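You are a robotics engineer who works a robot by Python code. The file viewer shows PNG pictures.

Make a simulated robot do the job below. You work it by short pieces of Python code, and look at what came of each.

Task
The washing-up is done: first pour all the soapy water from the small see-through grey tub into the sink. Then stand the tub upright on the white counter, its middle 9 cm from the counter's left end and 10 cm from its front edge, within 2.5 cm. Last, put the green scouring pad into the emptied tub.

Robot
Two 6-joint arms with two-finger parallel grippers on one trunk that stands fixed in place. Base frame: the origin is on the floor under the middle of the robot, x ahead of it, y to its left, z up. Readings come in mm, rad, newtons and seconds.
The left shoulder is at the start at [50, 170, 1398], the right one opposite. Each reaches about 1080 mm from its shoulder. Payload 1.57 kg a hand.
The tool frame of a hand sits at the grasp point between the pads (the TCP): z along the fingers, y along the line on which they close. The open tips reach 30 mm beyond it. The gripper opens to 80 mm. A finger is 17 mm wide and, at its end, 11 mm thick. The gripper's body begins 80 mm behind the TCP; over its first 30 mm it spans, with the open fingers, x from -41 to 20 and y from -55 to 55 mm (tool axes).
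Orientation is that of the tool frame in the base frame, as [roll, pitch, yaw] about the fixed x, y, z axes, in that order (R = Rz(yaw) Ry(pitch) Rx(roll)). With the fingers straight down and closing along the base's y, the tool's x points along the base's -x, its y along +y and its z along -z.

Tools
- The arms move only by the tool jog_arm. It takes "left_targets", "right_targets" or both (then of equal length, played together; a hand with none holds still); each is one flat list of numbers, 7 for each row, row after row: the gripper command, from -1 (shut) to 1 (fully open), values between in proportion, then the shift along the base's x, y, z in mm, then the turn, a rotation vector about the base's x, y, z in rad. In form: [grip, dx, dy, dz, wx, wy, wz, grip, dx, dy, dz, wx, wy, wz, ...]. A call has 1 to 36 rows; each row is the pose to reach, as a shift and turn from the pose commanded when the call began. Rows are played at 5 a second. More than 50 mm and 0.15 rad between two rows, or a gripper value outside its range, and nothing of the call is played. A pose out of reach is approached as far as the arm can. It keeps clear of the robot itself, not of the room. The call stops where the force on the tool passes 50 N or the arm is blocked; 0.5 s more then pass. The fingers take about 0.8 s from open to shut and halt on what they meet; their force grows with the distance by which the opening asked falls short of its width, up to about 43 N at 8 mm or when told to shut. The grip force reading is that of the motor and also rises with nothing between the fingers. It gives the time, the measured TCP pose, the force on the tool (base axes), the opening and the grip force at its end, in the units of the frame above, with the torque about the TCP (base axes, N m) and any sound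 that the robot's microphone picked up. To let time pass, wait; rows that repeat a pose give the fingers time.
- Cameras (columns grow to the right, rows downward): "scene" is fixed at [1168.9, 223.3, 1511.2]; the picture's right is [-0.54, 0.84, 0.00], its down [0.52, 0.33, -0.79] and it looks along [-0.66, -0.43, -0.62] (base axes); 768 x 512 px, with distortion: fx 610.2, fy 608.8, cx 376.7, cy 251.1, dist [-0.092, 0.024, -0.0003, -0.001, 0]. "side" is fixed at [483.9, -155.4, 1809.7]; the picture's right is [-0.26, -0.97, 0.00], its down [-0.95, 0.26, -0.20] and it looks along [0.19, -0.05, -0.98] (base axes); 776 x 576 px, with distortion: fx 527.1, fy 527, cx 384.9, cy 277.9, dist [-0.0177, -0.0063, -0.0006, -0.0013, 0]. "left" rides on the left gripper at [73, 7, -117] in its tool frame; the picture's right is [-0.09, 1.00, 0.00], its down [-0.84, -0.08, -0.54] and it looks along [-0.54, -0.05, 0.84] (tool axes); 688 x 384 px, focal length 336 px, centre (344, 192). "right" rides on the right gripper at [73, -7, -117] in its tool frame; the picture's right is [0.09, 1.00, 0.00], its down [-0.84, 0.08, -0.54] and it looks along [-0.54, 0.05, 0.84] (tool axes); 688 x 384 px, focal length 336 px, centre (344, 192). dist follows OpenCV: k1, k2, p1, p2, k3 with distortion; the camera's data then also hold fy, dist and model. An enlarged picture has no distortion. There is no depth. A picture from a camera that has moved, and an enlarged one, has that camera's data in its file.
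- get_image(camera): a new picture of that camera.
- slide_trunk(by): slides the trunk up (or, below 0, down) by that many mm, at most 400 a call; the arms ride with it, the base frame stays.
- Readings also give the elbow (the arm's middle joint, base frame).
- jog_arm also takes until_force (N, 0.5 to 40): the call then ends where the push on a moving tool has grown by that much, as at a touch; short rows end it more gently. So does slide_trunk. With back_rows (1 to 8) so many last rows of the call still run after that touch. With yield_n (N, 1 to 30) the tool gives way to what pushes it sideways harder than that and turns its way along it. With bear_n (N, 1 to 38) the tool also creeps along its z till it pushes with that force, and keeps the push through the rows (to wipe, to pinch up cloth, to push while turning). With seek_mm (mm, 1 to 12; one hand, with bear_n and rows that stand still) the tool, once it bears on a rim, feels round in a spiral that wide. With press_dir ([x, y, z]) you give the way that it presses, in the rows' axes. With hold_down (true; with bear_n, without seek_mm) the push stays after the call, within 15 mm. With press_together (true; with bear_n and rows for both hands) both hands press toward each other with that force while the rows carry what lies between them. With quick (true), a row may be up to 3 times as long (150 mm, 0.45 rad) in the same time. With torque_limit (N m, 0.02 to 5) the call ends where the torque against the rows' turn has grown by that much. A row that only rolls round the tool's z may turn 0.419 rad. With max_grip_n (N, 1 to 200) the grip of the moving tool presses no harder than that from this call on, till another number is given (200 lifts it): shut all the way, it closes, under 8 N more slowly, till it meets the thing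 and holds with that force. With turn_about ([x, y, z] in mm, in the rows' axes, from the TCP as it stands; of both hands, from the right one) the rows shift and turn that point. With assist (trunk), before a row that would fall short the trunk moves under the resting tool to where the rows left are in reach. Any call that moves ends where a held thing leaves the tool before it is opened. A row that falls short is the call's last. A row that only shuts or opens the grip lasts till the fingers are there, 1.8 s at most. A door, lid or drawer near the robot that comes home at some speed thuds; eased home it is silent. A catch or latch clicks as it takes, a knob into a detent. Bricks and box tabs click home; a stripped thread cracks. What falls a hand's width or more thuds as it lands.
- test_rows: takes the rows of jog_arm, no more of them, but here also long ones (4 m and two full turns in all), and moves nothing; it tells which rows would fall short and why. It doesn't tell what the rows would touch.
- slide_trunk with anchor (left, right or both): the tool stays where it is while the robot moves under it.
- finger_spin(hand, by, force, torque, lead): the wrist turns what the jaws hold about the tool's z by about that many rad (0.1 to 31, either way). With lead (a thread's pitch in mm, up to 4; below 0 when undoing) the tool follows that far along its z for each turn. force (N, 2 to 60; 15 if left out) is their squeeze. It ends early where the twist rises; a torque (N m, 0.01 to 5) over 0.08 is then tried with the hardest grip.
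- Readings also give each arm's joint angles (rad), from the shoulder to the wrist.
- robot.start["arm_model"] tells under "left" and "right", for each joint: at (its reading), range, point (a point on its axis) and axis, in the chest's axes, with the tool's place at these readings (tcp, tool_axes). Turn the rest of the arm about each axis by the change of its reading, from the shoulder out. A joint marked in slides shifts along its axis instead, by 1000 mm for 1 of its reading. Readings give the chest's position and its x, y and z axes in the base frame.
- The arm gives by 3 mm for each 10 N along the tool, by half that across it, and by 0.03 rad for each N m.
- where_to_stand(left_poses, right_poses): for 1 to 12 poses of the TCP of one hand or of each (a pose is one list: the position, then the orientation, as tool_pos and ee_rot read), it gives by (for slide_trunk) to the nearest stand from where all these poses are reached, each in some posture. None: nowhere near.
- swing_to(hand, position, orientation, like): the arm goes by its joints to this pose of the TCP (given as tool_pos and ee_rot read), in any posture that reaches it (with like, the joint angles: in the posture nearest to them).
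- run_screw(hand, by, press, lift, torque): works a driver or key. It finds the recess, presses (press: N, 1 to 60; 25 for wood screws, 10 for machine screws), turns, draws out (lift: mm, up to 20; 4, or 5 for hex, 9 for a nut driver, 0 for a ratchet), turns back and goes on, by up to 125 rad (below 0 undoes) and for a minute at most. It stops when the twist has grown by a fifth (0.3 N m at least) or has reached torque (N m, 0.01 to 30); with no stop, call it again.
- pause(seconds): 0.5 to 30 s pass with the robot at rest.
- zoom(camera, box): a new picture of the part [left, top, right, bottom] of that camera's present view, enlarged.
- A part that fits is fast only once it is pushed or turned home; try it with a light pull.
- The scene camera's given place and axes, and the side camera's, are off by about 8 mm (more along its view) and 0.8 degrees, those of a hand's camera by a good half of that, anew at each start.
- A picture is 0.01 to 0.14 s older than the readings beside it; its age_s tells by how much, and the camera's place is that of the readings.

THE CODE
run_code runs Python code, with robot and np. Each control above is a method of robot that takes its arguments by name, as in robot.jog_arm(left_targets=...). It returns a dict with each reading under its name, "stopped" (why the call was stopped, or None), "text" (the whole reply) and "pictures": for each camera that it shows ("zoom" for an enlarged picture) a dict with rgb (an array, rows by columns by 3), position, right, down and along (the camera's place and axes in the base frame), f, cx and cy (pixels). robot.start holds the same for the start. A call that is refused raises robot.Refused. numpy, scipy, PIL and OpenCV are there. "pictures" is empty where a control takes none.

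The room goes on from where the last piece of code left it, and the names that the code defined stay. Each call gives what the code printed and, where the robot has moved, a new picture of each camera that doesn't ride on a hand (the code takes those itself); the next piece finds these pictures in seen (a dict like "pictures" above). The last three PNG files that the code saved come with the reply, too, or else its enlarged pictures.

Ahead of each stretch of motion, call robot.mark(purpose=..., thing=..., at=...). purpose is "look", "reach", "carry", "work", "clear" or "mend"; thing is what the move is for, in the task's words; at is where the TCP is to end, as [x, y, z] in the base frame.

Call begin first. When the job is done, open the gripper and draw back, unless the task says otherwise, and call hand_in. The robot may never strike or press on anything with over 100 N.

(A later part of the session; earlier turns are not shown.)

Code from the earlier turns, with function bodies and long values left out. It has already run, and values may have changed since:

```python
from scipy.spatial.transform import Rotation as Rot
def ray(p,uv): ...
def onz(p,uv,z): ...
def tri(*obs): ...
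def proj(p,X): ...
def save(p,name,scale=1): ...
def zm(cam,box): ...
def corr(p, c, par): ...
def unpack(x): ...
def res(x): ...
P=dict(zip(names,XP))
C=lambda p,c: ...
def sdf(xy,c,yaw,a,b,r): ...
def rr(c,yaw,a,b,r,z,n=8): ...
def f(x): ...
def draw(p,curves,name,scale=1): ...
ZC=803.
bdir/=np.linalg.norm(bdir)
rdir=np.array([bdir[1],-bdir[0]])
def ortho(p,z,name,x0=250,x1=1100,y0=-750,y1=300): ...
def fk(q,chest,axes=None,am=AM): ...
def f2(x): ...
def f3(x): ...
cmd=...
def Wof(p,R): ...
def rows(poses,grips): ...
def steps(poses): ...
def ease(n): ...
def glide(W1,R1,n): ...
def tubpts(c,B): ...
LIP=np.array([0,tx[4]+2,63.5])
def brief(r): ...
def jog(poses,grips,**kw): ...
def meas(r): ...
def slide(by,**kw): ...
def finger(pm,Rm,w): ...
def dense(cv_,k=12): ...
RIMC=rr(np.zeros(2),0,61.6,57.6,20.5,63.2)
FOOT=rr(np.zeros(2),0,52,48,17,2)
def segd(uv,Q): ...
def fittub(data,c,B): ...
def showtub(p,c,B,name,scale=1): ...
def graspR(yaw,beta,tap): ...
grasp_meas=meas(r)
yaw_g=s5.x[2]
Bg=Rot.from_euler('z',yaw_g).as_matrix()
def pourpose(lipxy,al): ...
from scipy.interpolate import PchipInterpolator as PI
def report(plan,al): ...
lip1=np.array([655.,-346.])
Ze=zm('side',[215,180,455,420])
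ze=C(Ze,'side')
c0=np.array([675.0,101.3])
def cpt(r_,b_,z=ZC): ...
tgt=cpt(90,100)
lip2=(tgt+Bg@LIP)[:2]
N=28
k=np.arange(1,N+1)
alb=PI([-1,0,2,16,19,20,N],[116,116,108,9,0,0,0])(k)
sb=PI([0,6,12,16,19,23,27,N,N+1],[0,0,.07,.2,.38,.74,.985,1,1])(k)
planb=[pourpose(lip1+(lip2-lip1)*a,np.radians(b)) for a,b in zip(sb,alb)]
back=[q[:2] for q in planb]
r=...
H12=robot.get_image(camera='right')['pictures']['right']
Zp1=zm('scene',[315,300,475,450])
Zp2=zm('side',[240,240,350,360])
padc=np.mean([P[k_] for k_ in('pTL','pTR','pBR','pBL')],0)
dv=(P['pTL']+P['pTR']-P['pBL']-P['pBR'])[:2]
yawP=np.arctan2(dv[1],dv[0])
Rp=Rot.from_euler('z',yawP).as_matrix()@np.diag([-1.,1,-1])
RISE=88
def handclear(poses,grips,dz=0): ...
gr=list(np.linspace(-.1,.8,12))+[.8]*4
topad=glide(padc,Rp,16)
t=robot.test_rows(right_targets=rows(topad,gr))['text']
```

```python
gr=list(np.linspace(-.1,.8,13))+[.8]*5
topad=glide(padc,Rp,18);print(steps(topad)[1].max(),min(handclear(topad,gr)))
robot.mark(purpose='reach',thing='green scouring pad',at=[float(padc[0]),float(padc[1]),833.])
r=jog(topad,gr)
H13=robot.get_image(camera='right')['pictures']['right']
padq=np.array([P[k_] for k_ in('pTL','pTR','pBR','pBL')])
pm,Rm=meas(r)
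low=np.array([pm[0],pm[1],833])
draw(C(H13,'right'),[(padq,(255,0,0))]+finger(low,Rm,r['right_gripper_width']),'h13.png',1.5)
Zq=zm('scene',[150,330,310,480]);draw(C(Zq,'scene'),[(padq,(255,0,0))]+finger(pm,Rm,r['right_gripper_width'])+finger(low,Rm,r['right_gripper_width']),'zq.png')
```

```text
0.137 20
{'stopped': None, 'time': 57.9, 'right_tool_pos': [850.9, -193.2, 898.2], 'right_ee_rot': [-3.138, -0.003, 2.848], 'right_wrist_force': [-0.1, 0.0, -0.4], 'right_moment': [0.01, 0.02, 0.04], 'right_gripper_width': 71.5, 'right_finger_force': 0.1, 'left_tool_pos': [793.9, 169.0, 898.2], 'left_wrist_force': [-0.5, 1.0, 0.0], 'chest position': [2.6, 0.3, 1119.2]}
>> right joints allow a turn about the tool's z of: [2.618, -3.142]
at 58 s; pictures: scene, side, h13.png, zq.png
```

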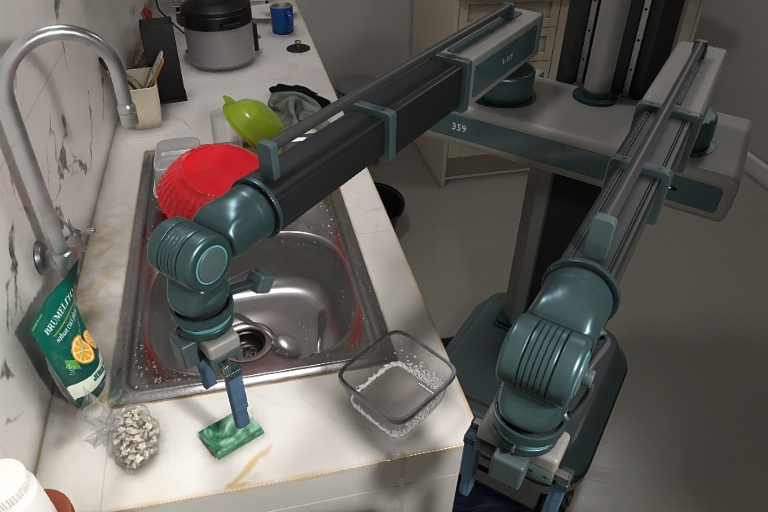

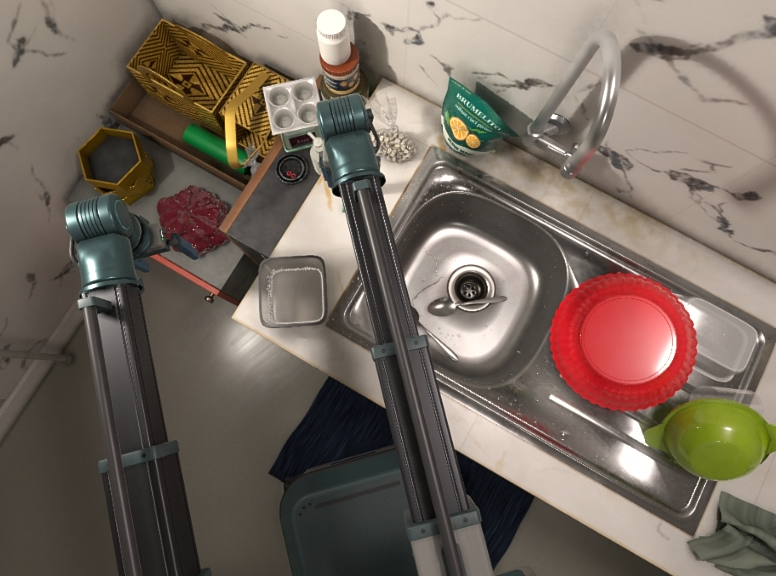

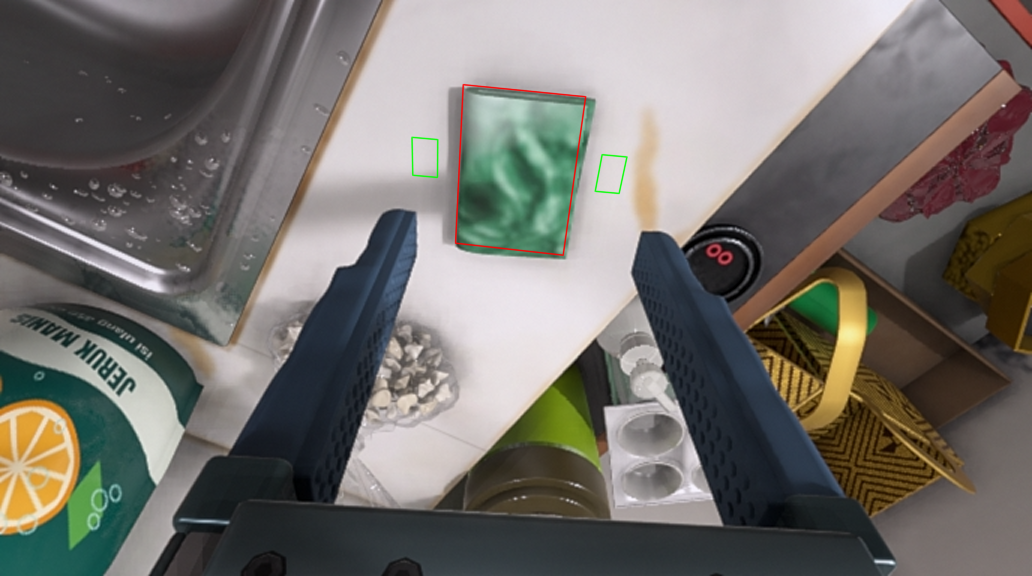

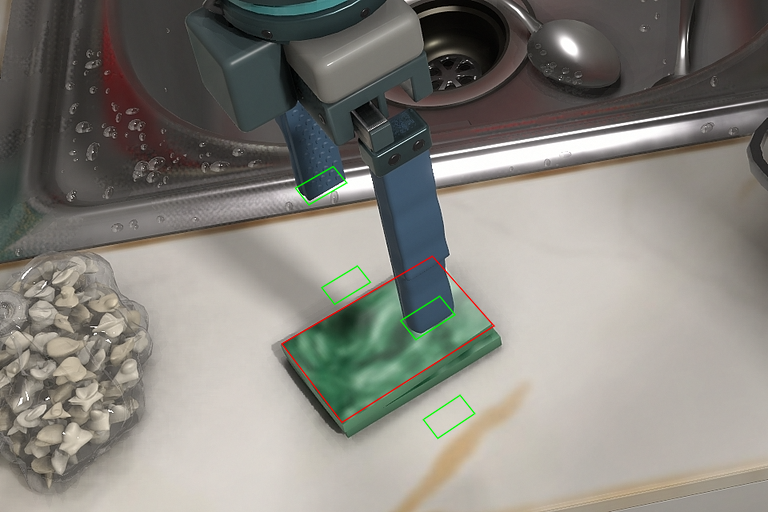

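```python
r=slide(833-r['right_tool_pos'][2],until_force=5)
H14=robot.get_image(camera='right')['pictures']['right'];save(H14,'h14.png',1.5)
pm,Rm=meas(r)
Zq=zm('scene',[180,385,290,470]);draw(C(Zq,'scene'),finger(pm,Rm,r['right_gripper_width']),'zq.png')
```

```text
{'stopped': None, 'time': 62.5, 'right_tool_pos': [850.1, -194.0, 833.2], 'right_ee_rot': [-3.138, -0.001, 2.849], 'right_wrist_force': [-0.9, -0.3, 0.0], 'right_moment': [0.02, -0.05, 0.02], 'right_gripper_width': 71.5, 'right_finger_force': 0.0, 'left_tool_pos': [793.5, 169.1, 833.2], 'left_wrist_force': [0.1, -0.7, 0.2], 'chest position': [3.2, 0.1, 1054.1]}
at 62 s; pictures: scene, side, h14.png, zq.png
```

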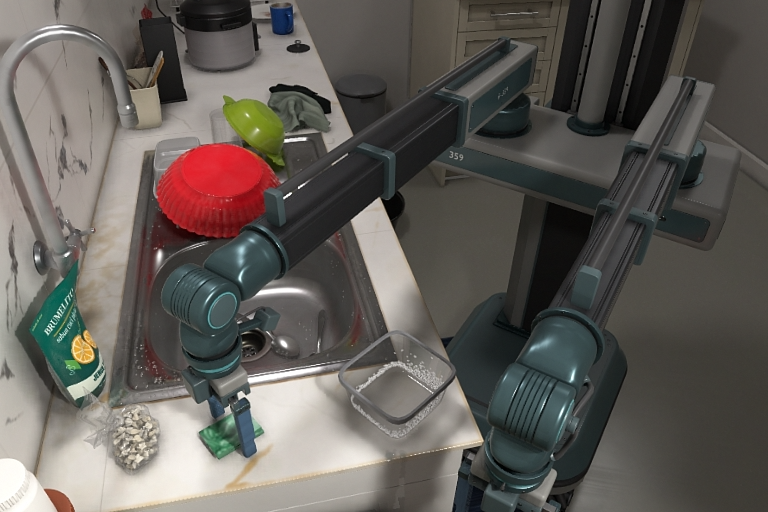

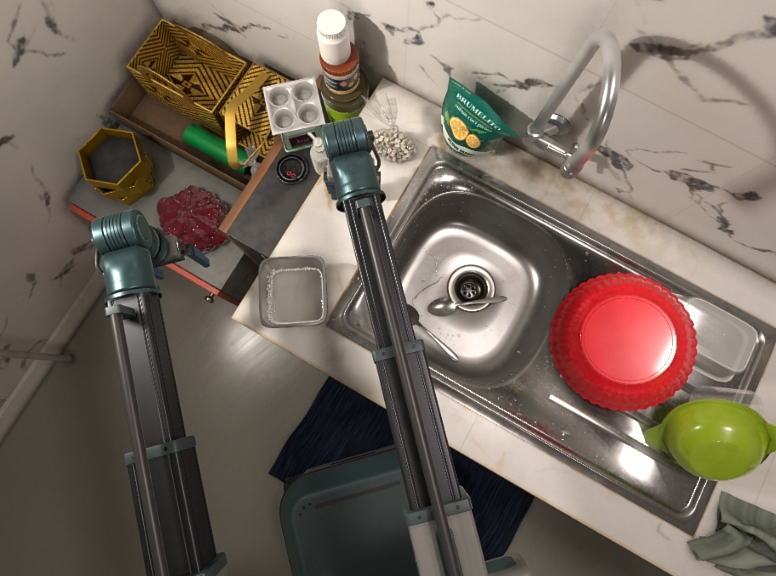

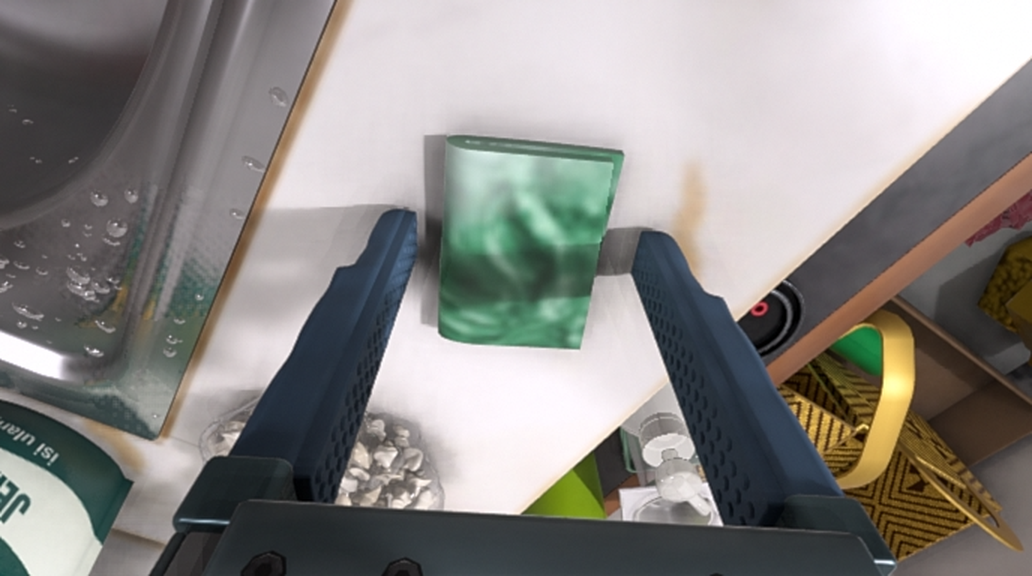

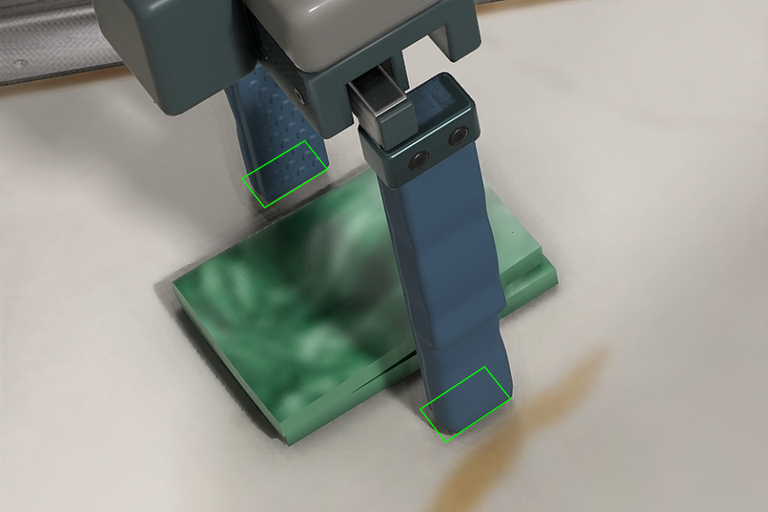

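```python
hold=(cmd['p'].copy(),cmd['R'].copy())
r=jog([hold],[-1],max_grip_n=12)
H15=robot.get_image(camera='right')['pictures']['right'];save(H15,'h15.png',1.5)
save(zm('scene',[180,385,290,470]),'zq.png')
```

```text
{'stopped': None, 'time': 67.2, 'right_tool_pos': [850.3, -194.4, 832.7], 'right_ee_rot': [-3.136, -0.001, 2.847], 'right_wrist_force': [0.6, -0.9, 0.6], 'right_moment': [-0.01, 0.0, 0.04], 'right_gripper_width': 8.7, 'right_finger_force': 17.1, 'left_tool_pos': [793.5, 169.1, 832.7], 'left_wrist_force': [-0.2, 0.0, -0.4], 'chest position': [3.1, 0.0, 1053.6]}
>> right joints allow a turn about the tool's z of: [2.618, -3.142]
at 67 s; pictures: scene, side, h15.png, zq.png
```

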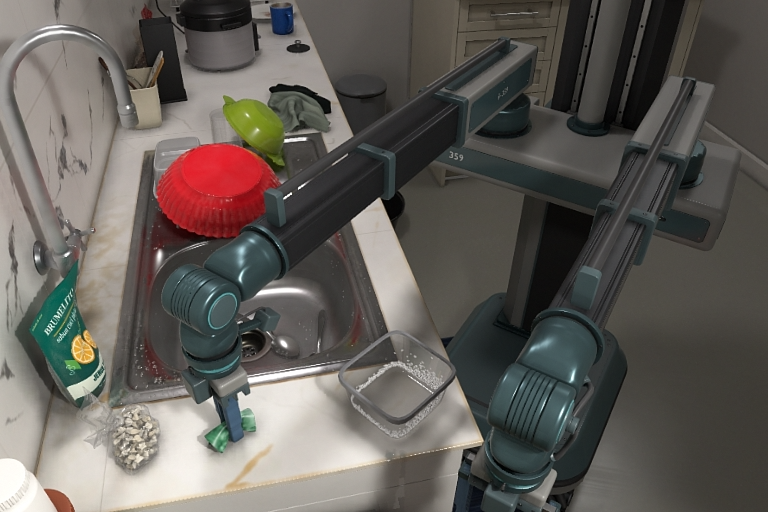

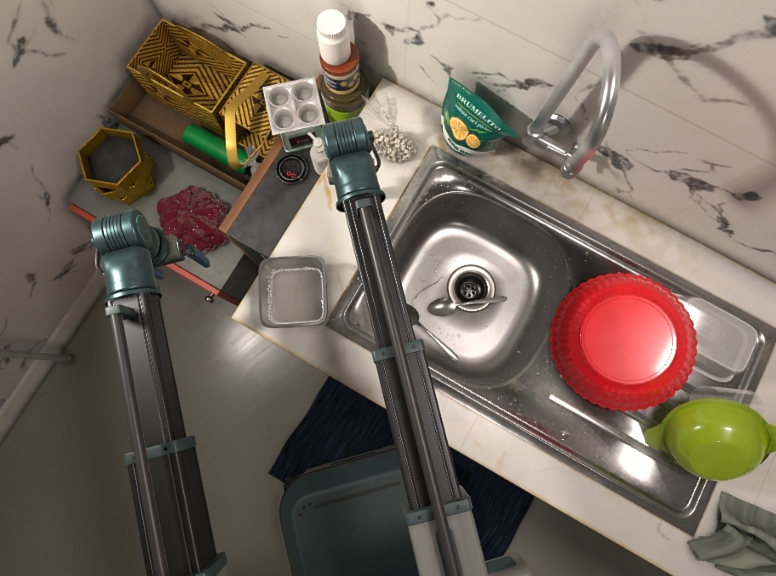

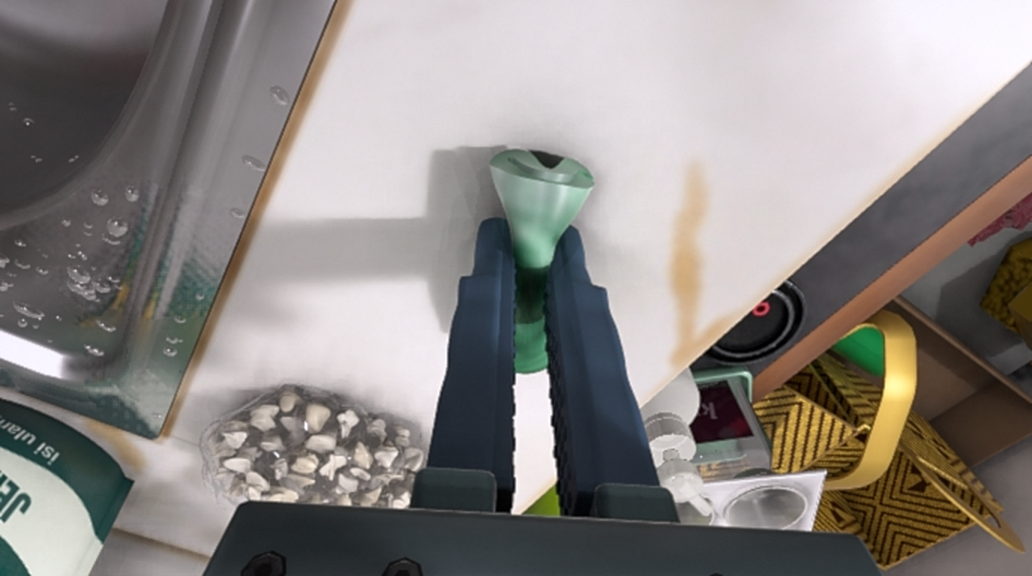

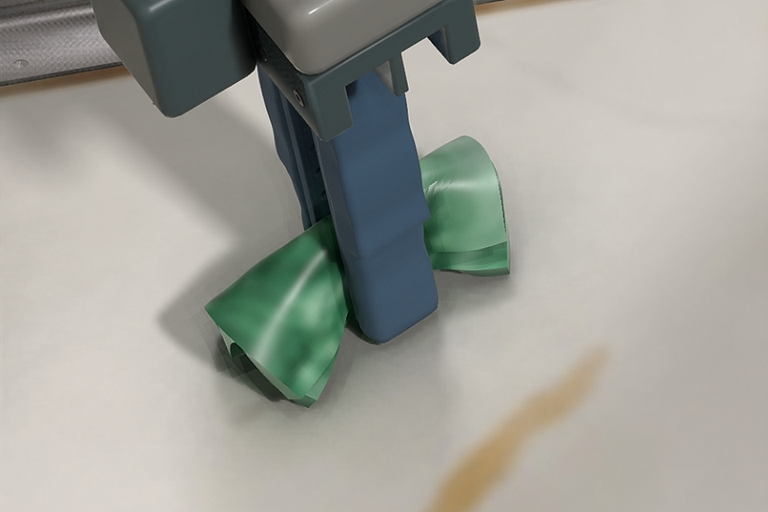

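```python
robot.mark(purpose='carry',thing='green scouring pad',at=[float(tgt[0]),float(tgt[1]),837.])
r=slide(88)
H16=robot.get_image(camera='right')['pictures']['right'];save(H16,'h16.png',1.2)
print(r['right_gripper_width'],r['right_finger_force'])
if r['stopped'] is None and 4<r['right_gripper_width']<14:
    Rt=Rot.from_euler('z',yaw_g).as_matrix()@np.diag([-1.,1,-1])
    r=jog(glide(tgt+[1.5,0,0],Rt,9),-1)
    H17=robot.get_image(camera='right')['pictures']['right']
    pm,Rm=meas(r);low=np.array([pm[0],pm[1],837])
    draw(C(H17,'right'),[(RIMC@Bg.T+tgt,(255,0,0)),(FOOT@Bg.T+tgt,(0,0,255))]+finger(low,Rm,58),'h17.png',1.5)
    save(zm('scene',[315,280,475,450]),'zq.png')
```

```text
{'stopped': None, 'time': 68.8, 'right_tool_pos': [851.0, -192.4, 920.8], 'right_ee_rot': [-3.136, -0.001, 2.847], 'right_wrist_force': [-0.2, 0.1, 0.3], 'right_moment': [0.0, 0.03, 0.05], 'right_gripper_width': 8.7, 'right_finger_force': 16.5, 'left_tool_pos': [793.4, 169.8, 920.3], 'left_wrist_force': [0.1, 0.2, -0.8], 'chest position': [1.8, -0.6, 1142.5]}
8.7 16.5
{'stopped': None, 'time': 71.0, 'right_tool_pos': [682.2, -31.5, 921.4], 'right_ee_rot': [-3.136, 0.005, 2.921], 'right_wrist_force': [0.0, 0.0, 0.8], 'right_moment': [-0.04, 0.0, -0.03], 'right_gripper_width': 8.7, 'right_finger_force': 16.5, 'left_tool_pos': [793.2, 170.0, 920.6], 'left_wrist_force': [-0.2, 0.2, 0.4], 'chest position': [1.4, -0.4, 1142.5]}
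>> right joints allow a turn about the tool's z of: [2.443, -3.316]
at 71 s; pictures: scene, side, h16.png, h17.png, zq.png
```

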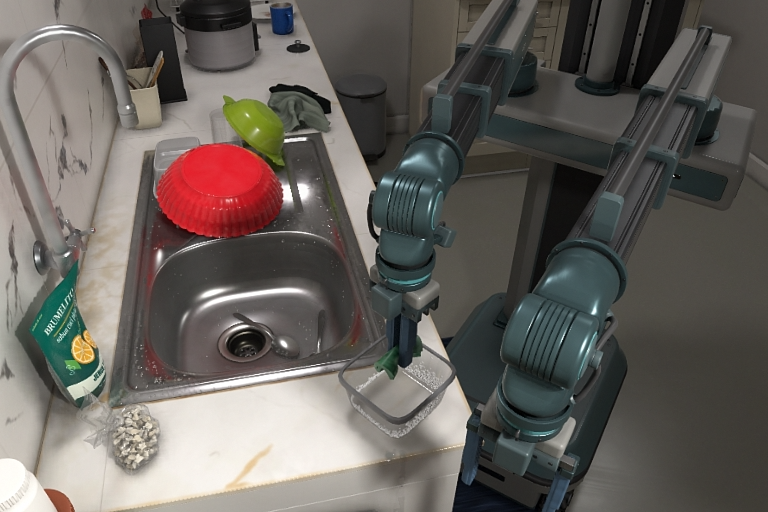

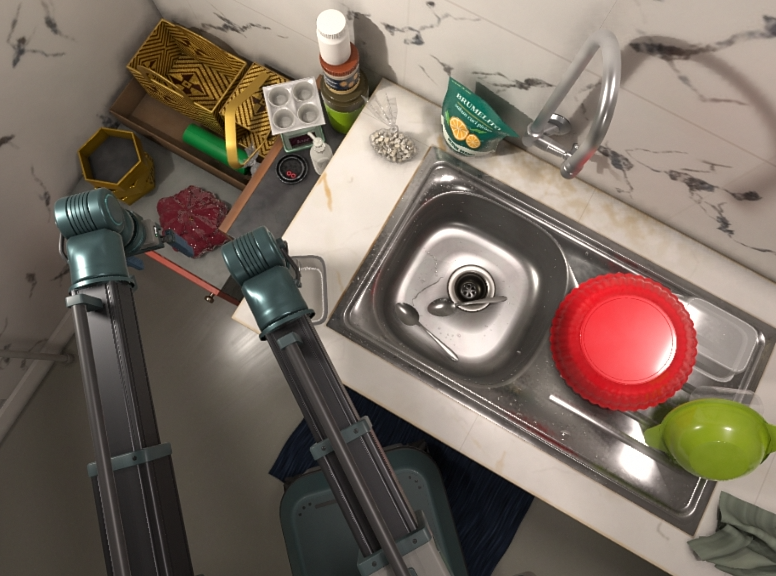

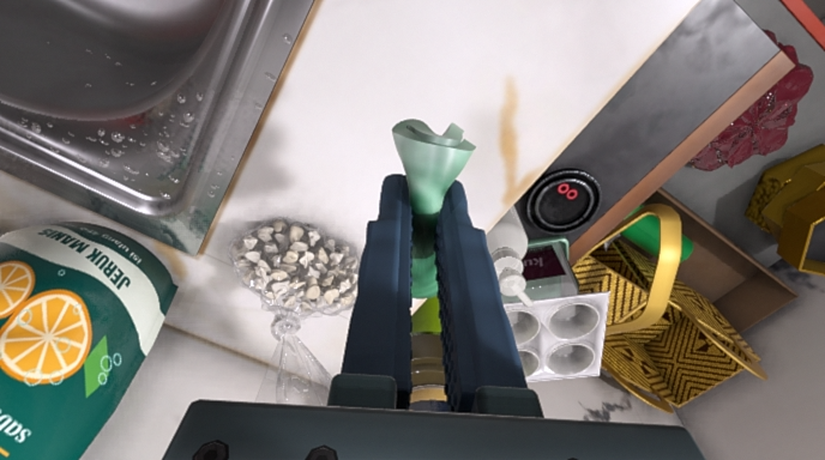

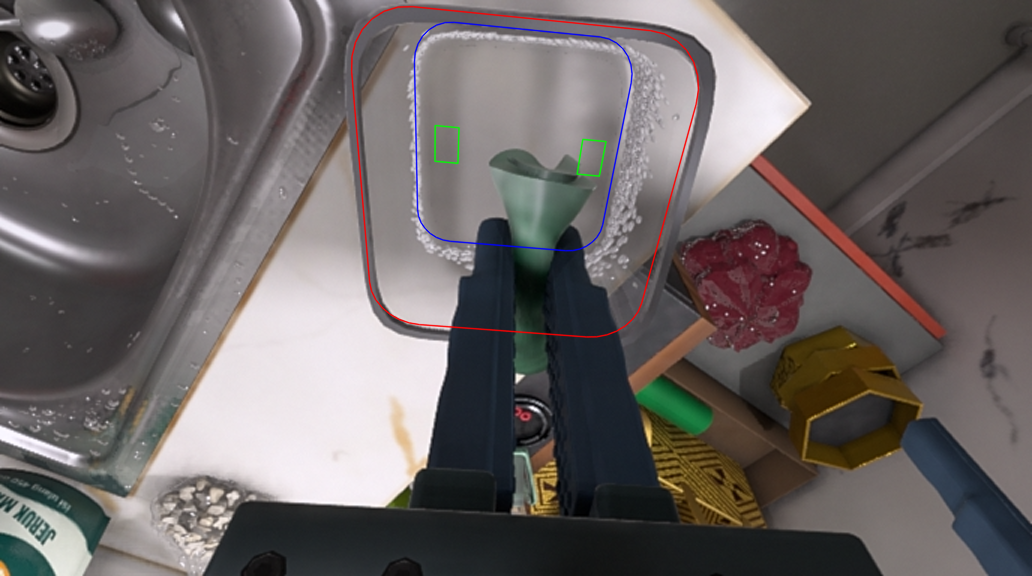

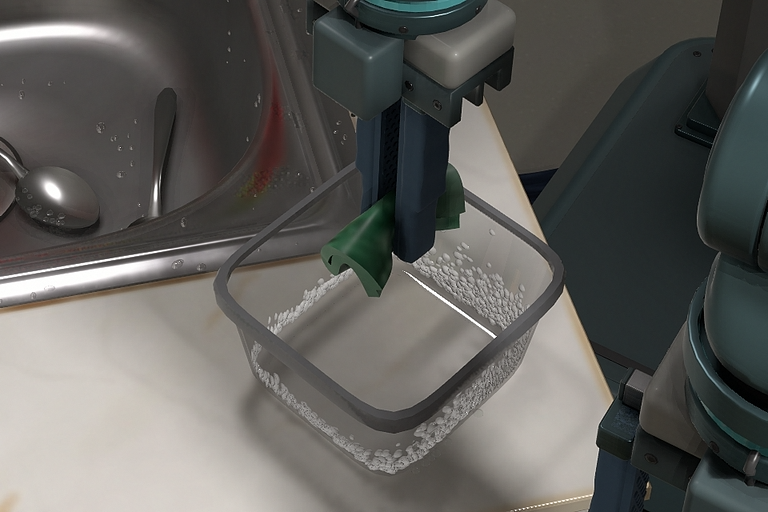

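```python
r=slide(838-r['right_tool_pos'][2],until_force=6)
assert r['right_tool_pos'][2]<846
robot.mark(purpose='clear',thing='green scouring pad',at=[float(tgt[0]),float(tgt[1]),985.])
hold=(cmd['p'].copy(),cmd['R'].copy())
r=jog([hold]*3,[-.3,.1,.48])
H18=robot.get_image(camera='right')['pictures']['right'];save(H18,'h18.png',1.5)
save(zm('scene',[315,300,475,450]),'zq.png')
```

```text
{'stopped': None, 'time': 76.7, 'right_tool_pos': [682.6, -32.9, 837.2], 'right_ee_rot': [-3.136, 0.003, 2.921], 'right_wrist_force': [-0.2, 0.8, 0.7], 'right_moment': [0.0, -0.01, -0.02], 'right_gripper_width': 8.7, 'right_finger_force': 16.5, 'left_tool_pos': [794.6, 170.0, 838.7], 'left_wrist_force': [-0.3, 0.4, 1.0], 'chest position': [2.2, -0.0, 1060.4]}
{'stopped': None, 'time': 78.3, 'right_tool_pos': [682.9, -32.7, 837.2], 'right_ee_rot': [-3.137, -0.001, 2.921], 'right_wrist_force': [0.1, 0.4, 0.1], 'right_moment': [-0.02, 0.0, 0.02], 'right_gripper_width': 59.0, 'right_finger_force': 0.1, 'left_tool_pos': [794.6, 170.0, 838.7], 'left_wrist_force': [-0.1, -0.3, -1.0], 'chest position': [2.2, -0.0, 1060.4]}
>> right joints allow a turn about the tool's z of: [2.443, -3.316]
at 78 s; pictures: scene, side, h18.png, zq.png
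```

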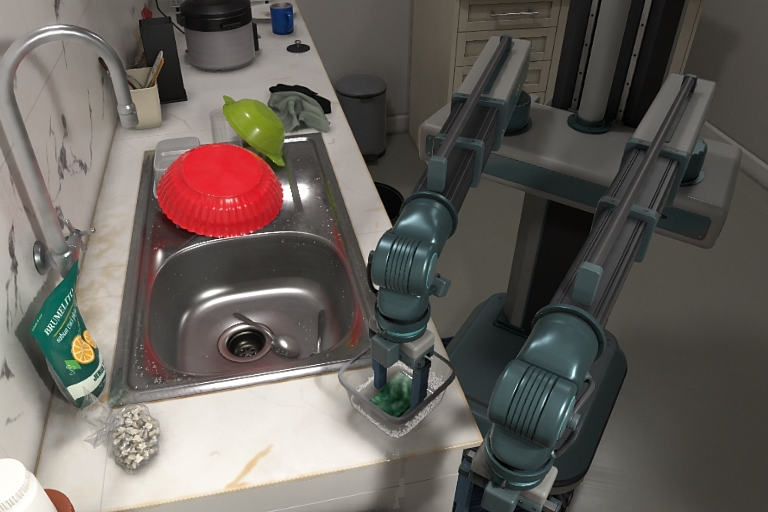

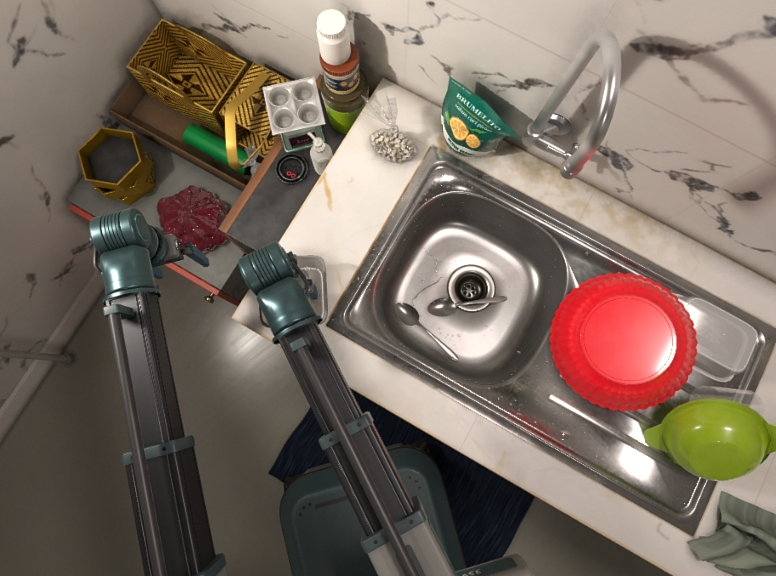

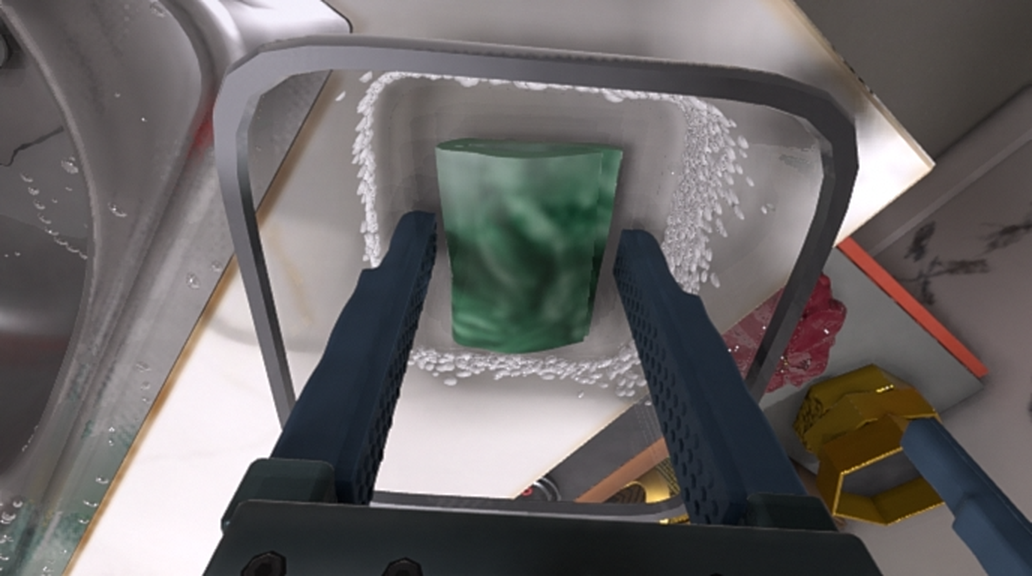

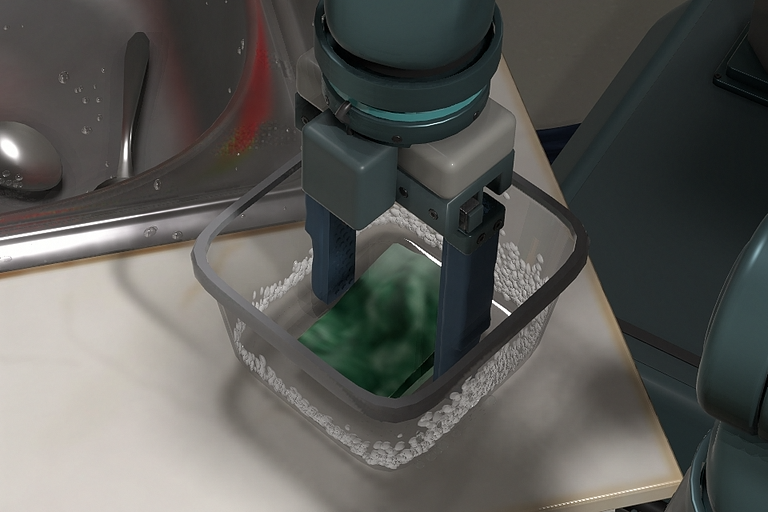

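```python
robot.mark(purpose='clear',thing='green scouring pad',at=[560.,-60.,977.])
r=slide(140)
r=jog(glide([560,-60],cmd['R'],6),[.7,1,1,1,1,1])
Zf1=zm('scene',[315,300,495,510]);Zf2=zm('side',[215,200,365,350])
showtub(C(Zf1,'scene'),tgt,Bg,'f1.png');showtub(C(Zf2,'side'),tgt,Bg,'f2.png')
Hf=robot.get_image(camera='right')['pictures']['right'];showtub(C(Hf,'right'),tgt,Bg,'f3.png',1.5)
```

```text
{'stopped': None, 'time': 80.2, 'right_tool_pos': [682.9, -30.7, 978.8], 'right_ee_rot': [-3.135, -0.001, 2.922], 'right_wrist_force': [0.5, 0.2, 0.0], 'right_moment': [-0.01, -0.02, 0.01], 'right_gripper_width': 59.0, 'right_finger_force': 0.0, 'left_tool_pos': [793.2, 170.2, 977.9], 'left_wrist_force': [-0.3, 0.2, -0.4], 'chest position': [0.3, 0.7, 1200.2]}
{'stopped': None, 'time': 81.8, 'right_tool_pos': [556.7, -57.9, 978.1], 'right_ee_rot': [-3.137, 0.001, 2.921], 'right_wrist_force': [0.1, -1.0, -0.3], 'right_moment': [-0.02, 0.0, 0.01], 'right_gripper_width': 79.6, 'right_finger_force': 0.1, 'left_tool_pos': [793.1, 169.7, 977.6], 'left_wrist_force': [-0.2, 0.4, -0.7], 'chest position': [2.2, 0.3, 1199.4]}
>> right joints allow a turn about the tool's z of: [2.443, -3.316]
at 82 s; pictures: scene, side, f1.png, f2.png, f3.png
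```

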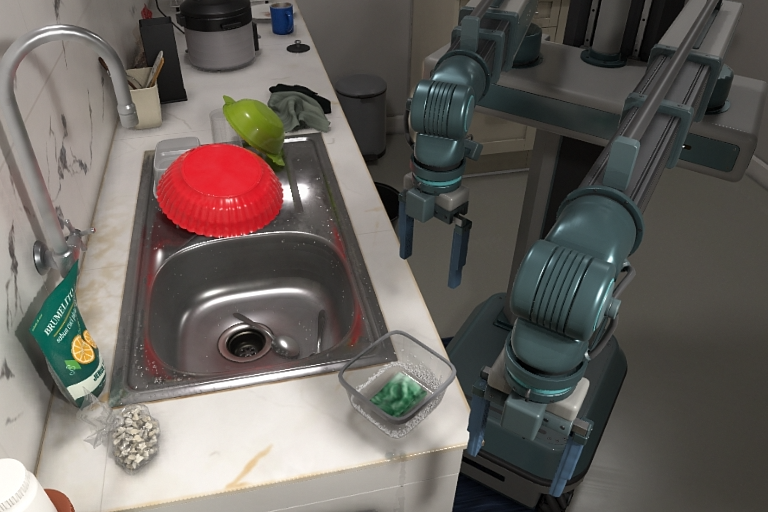

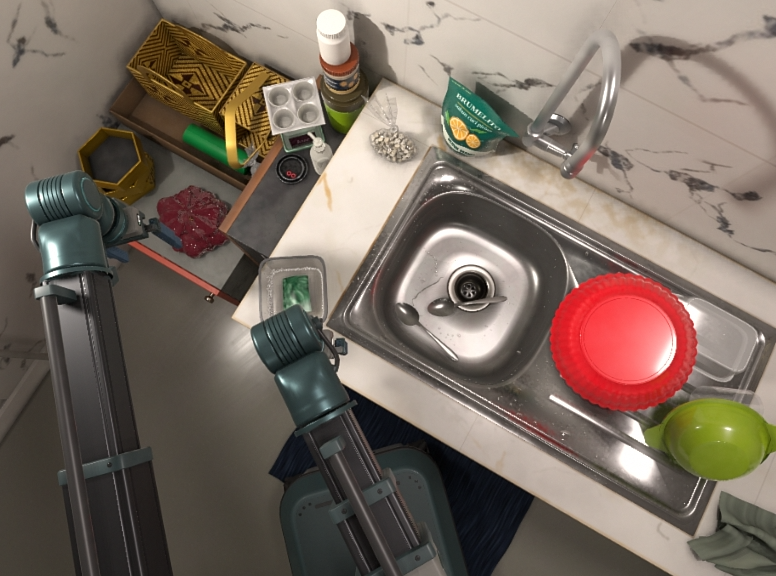

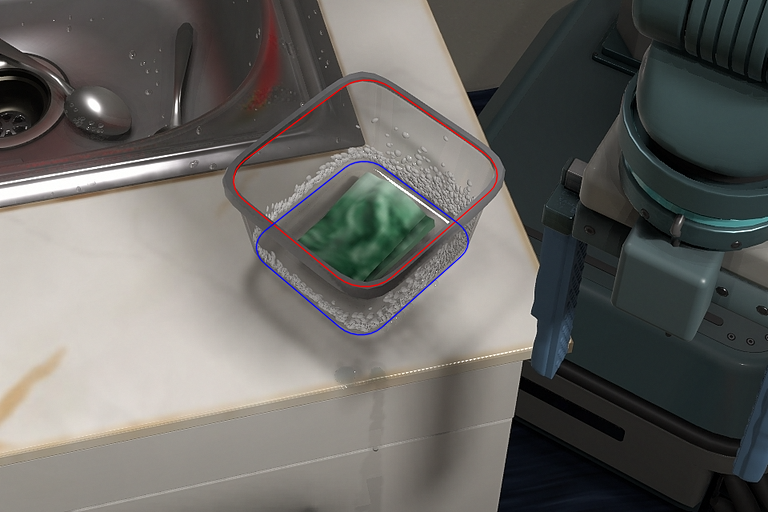

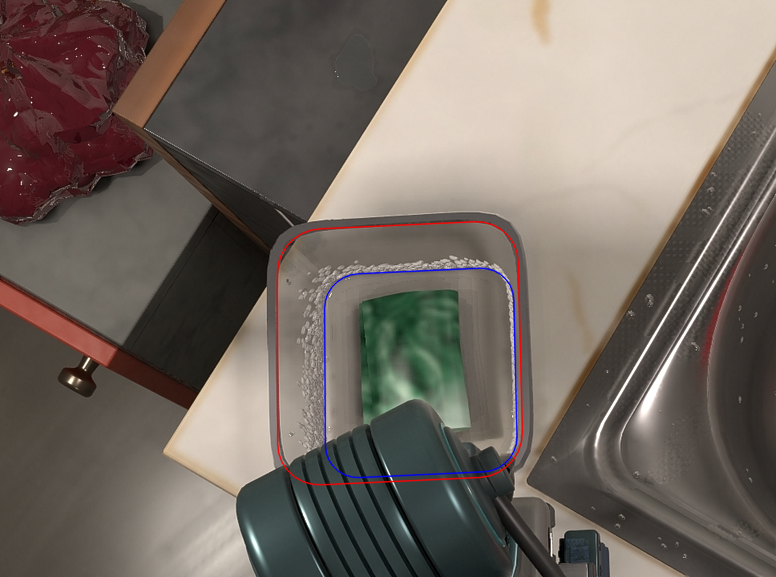

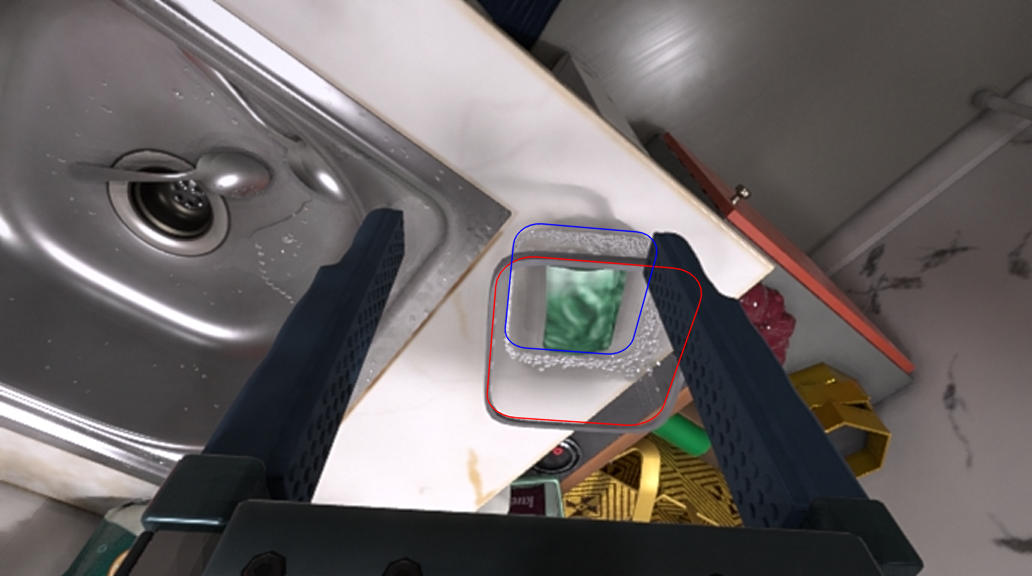

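Request:
hand_in()

```text
Handed in.
```

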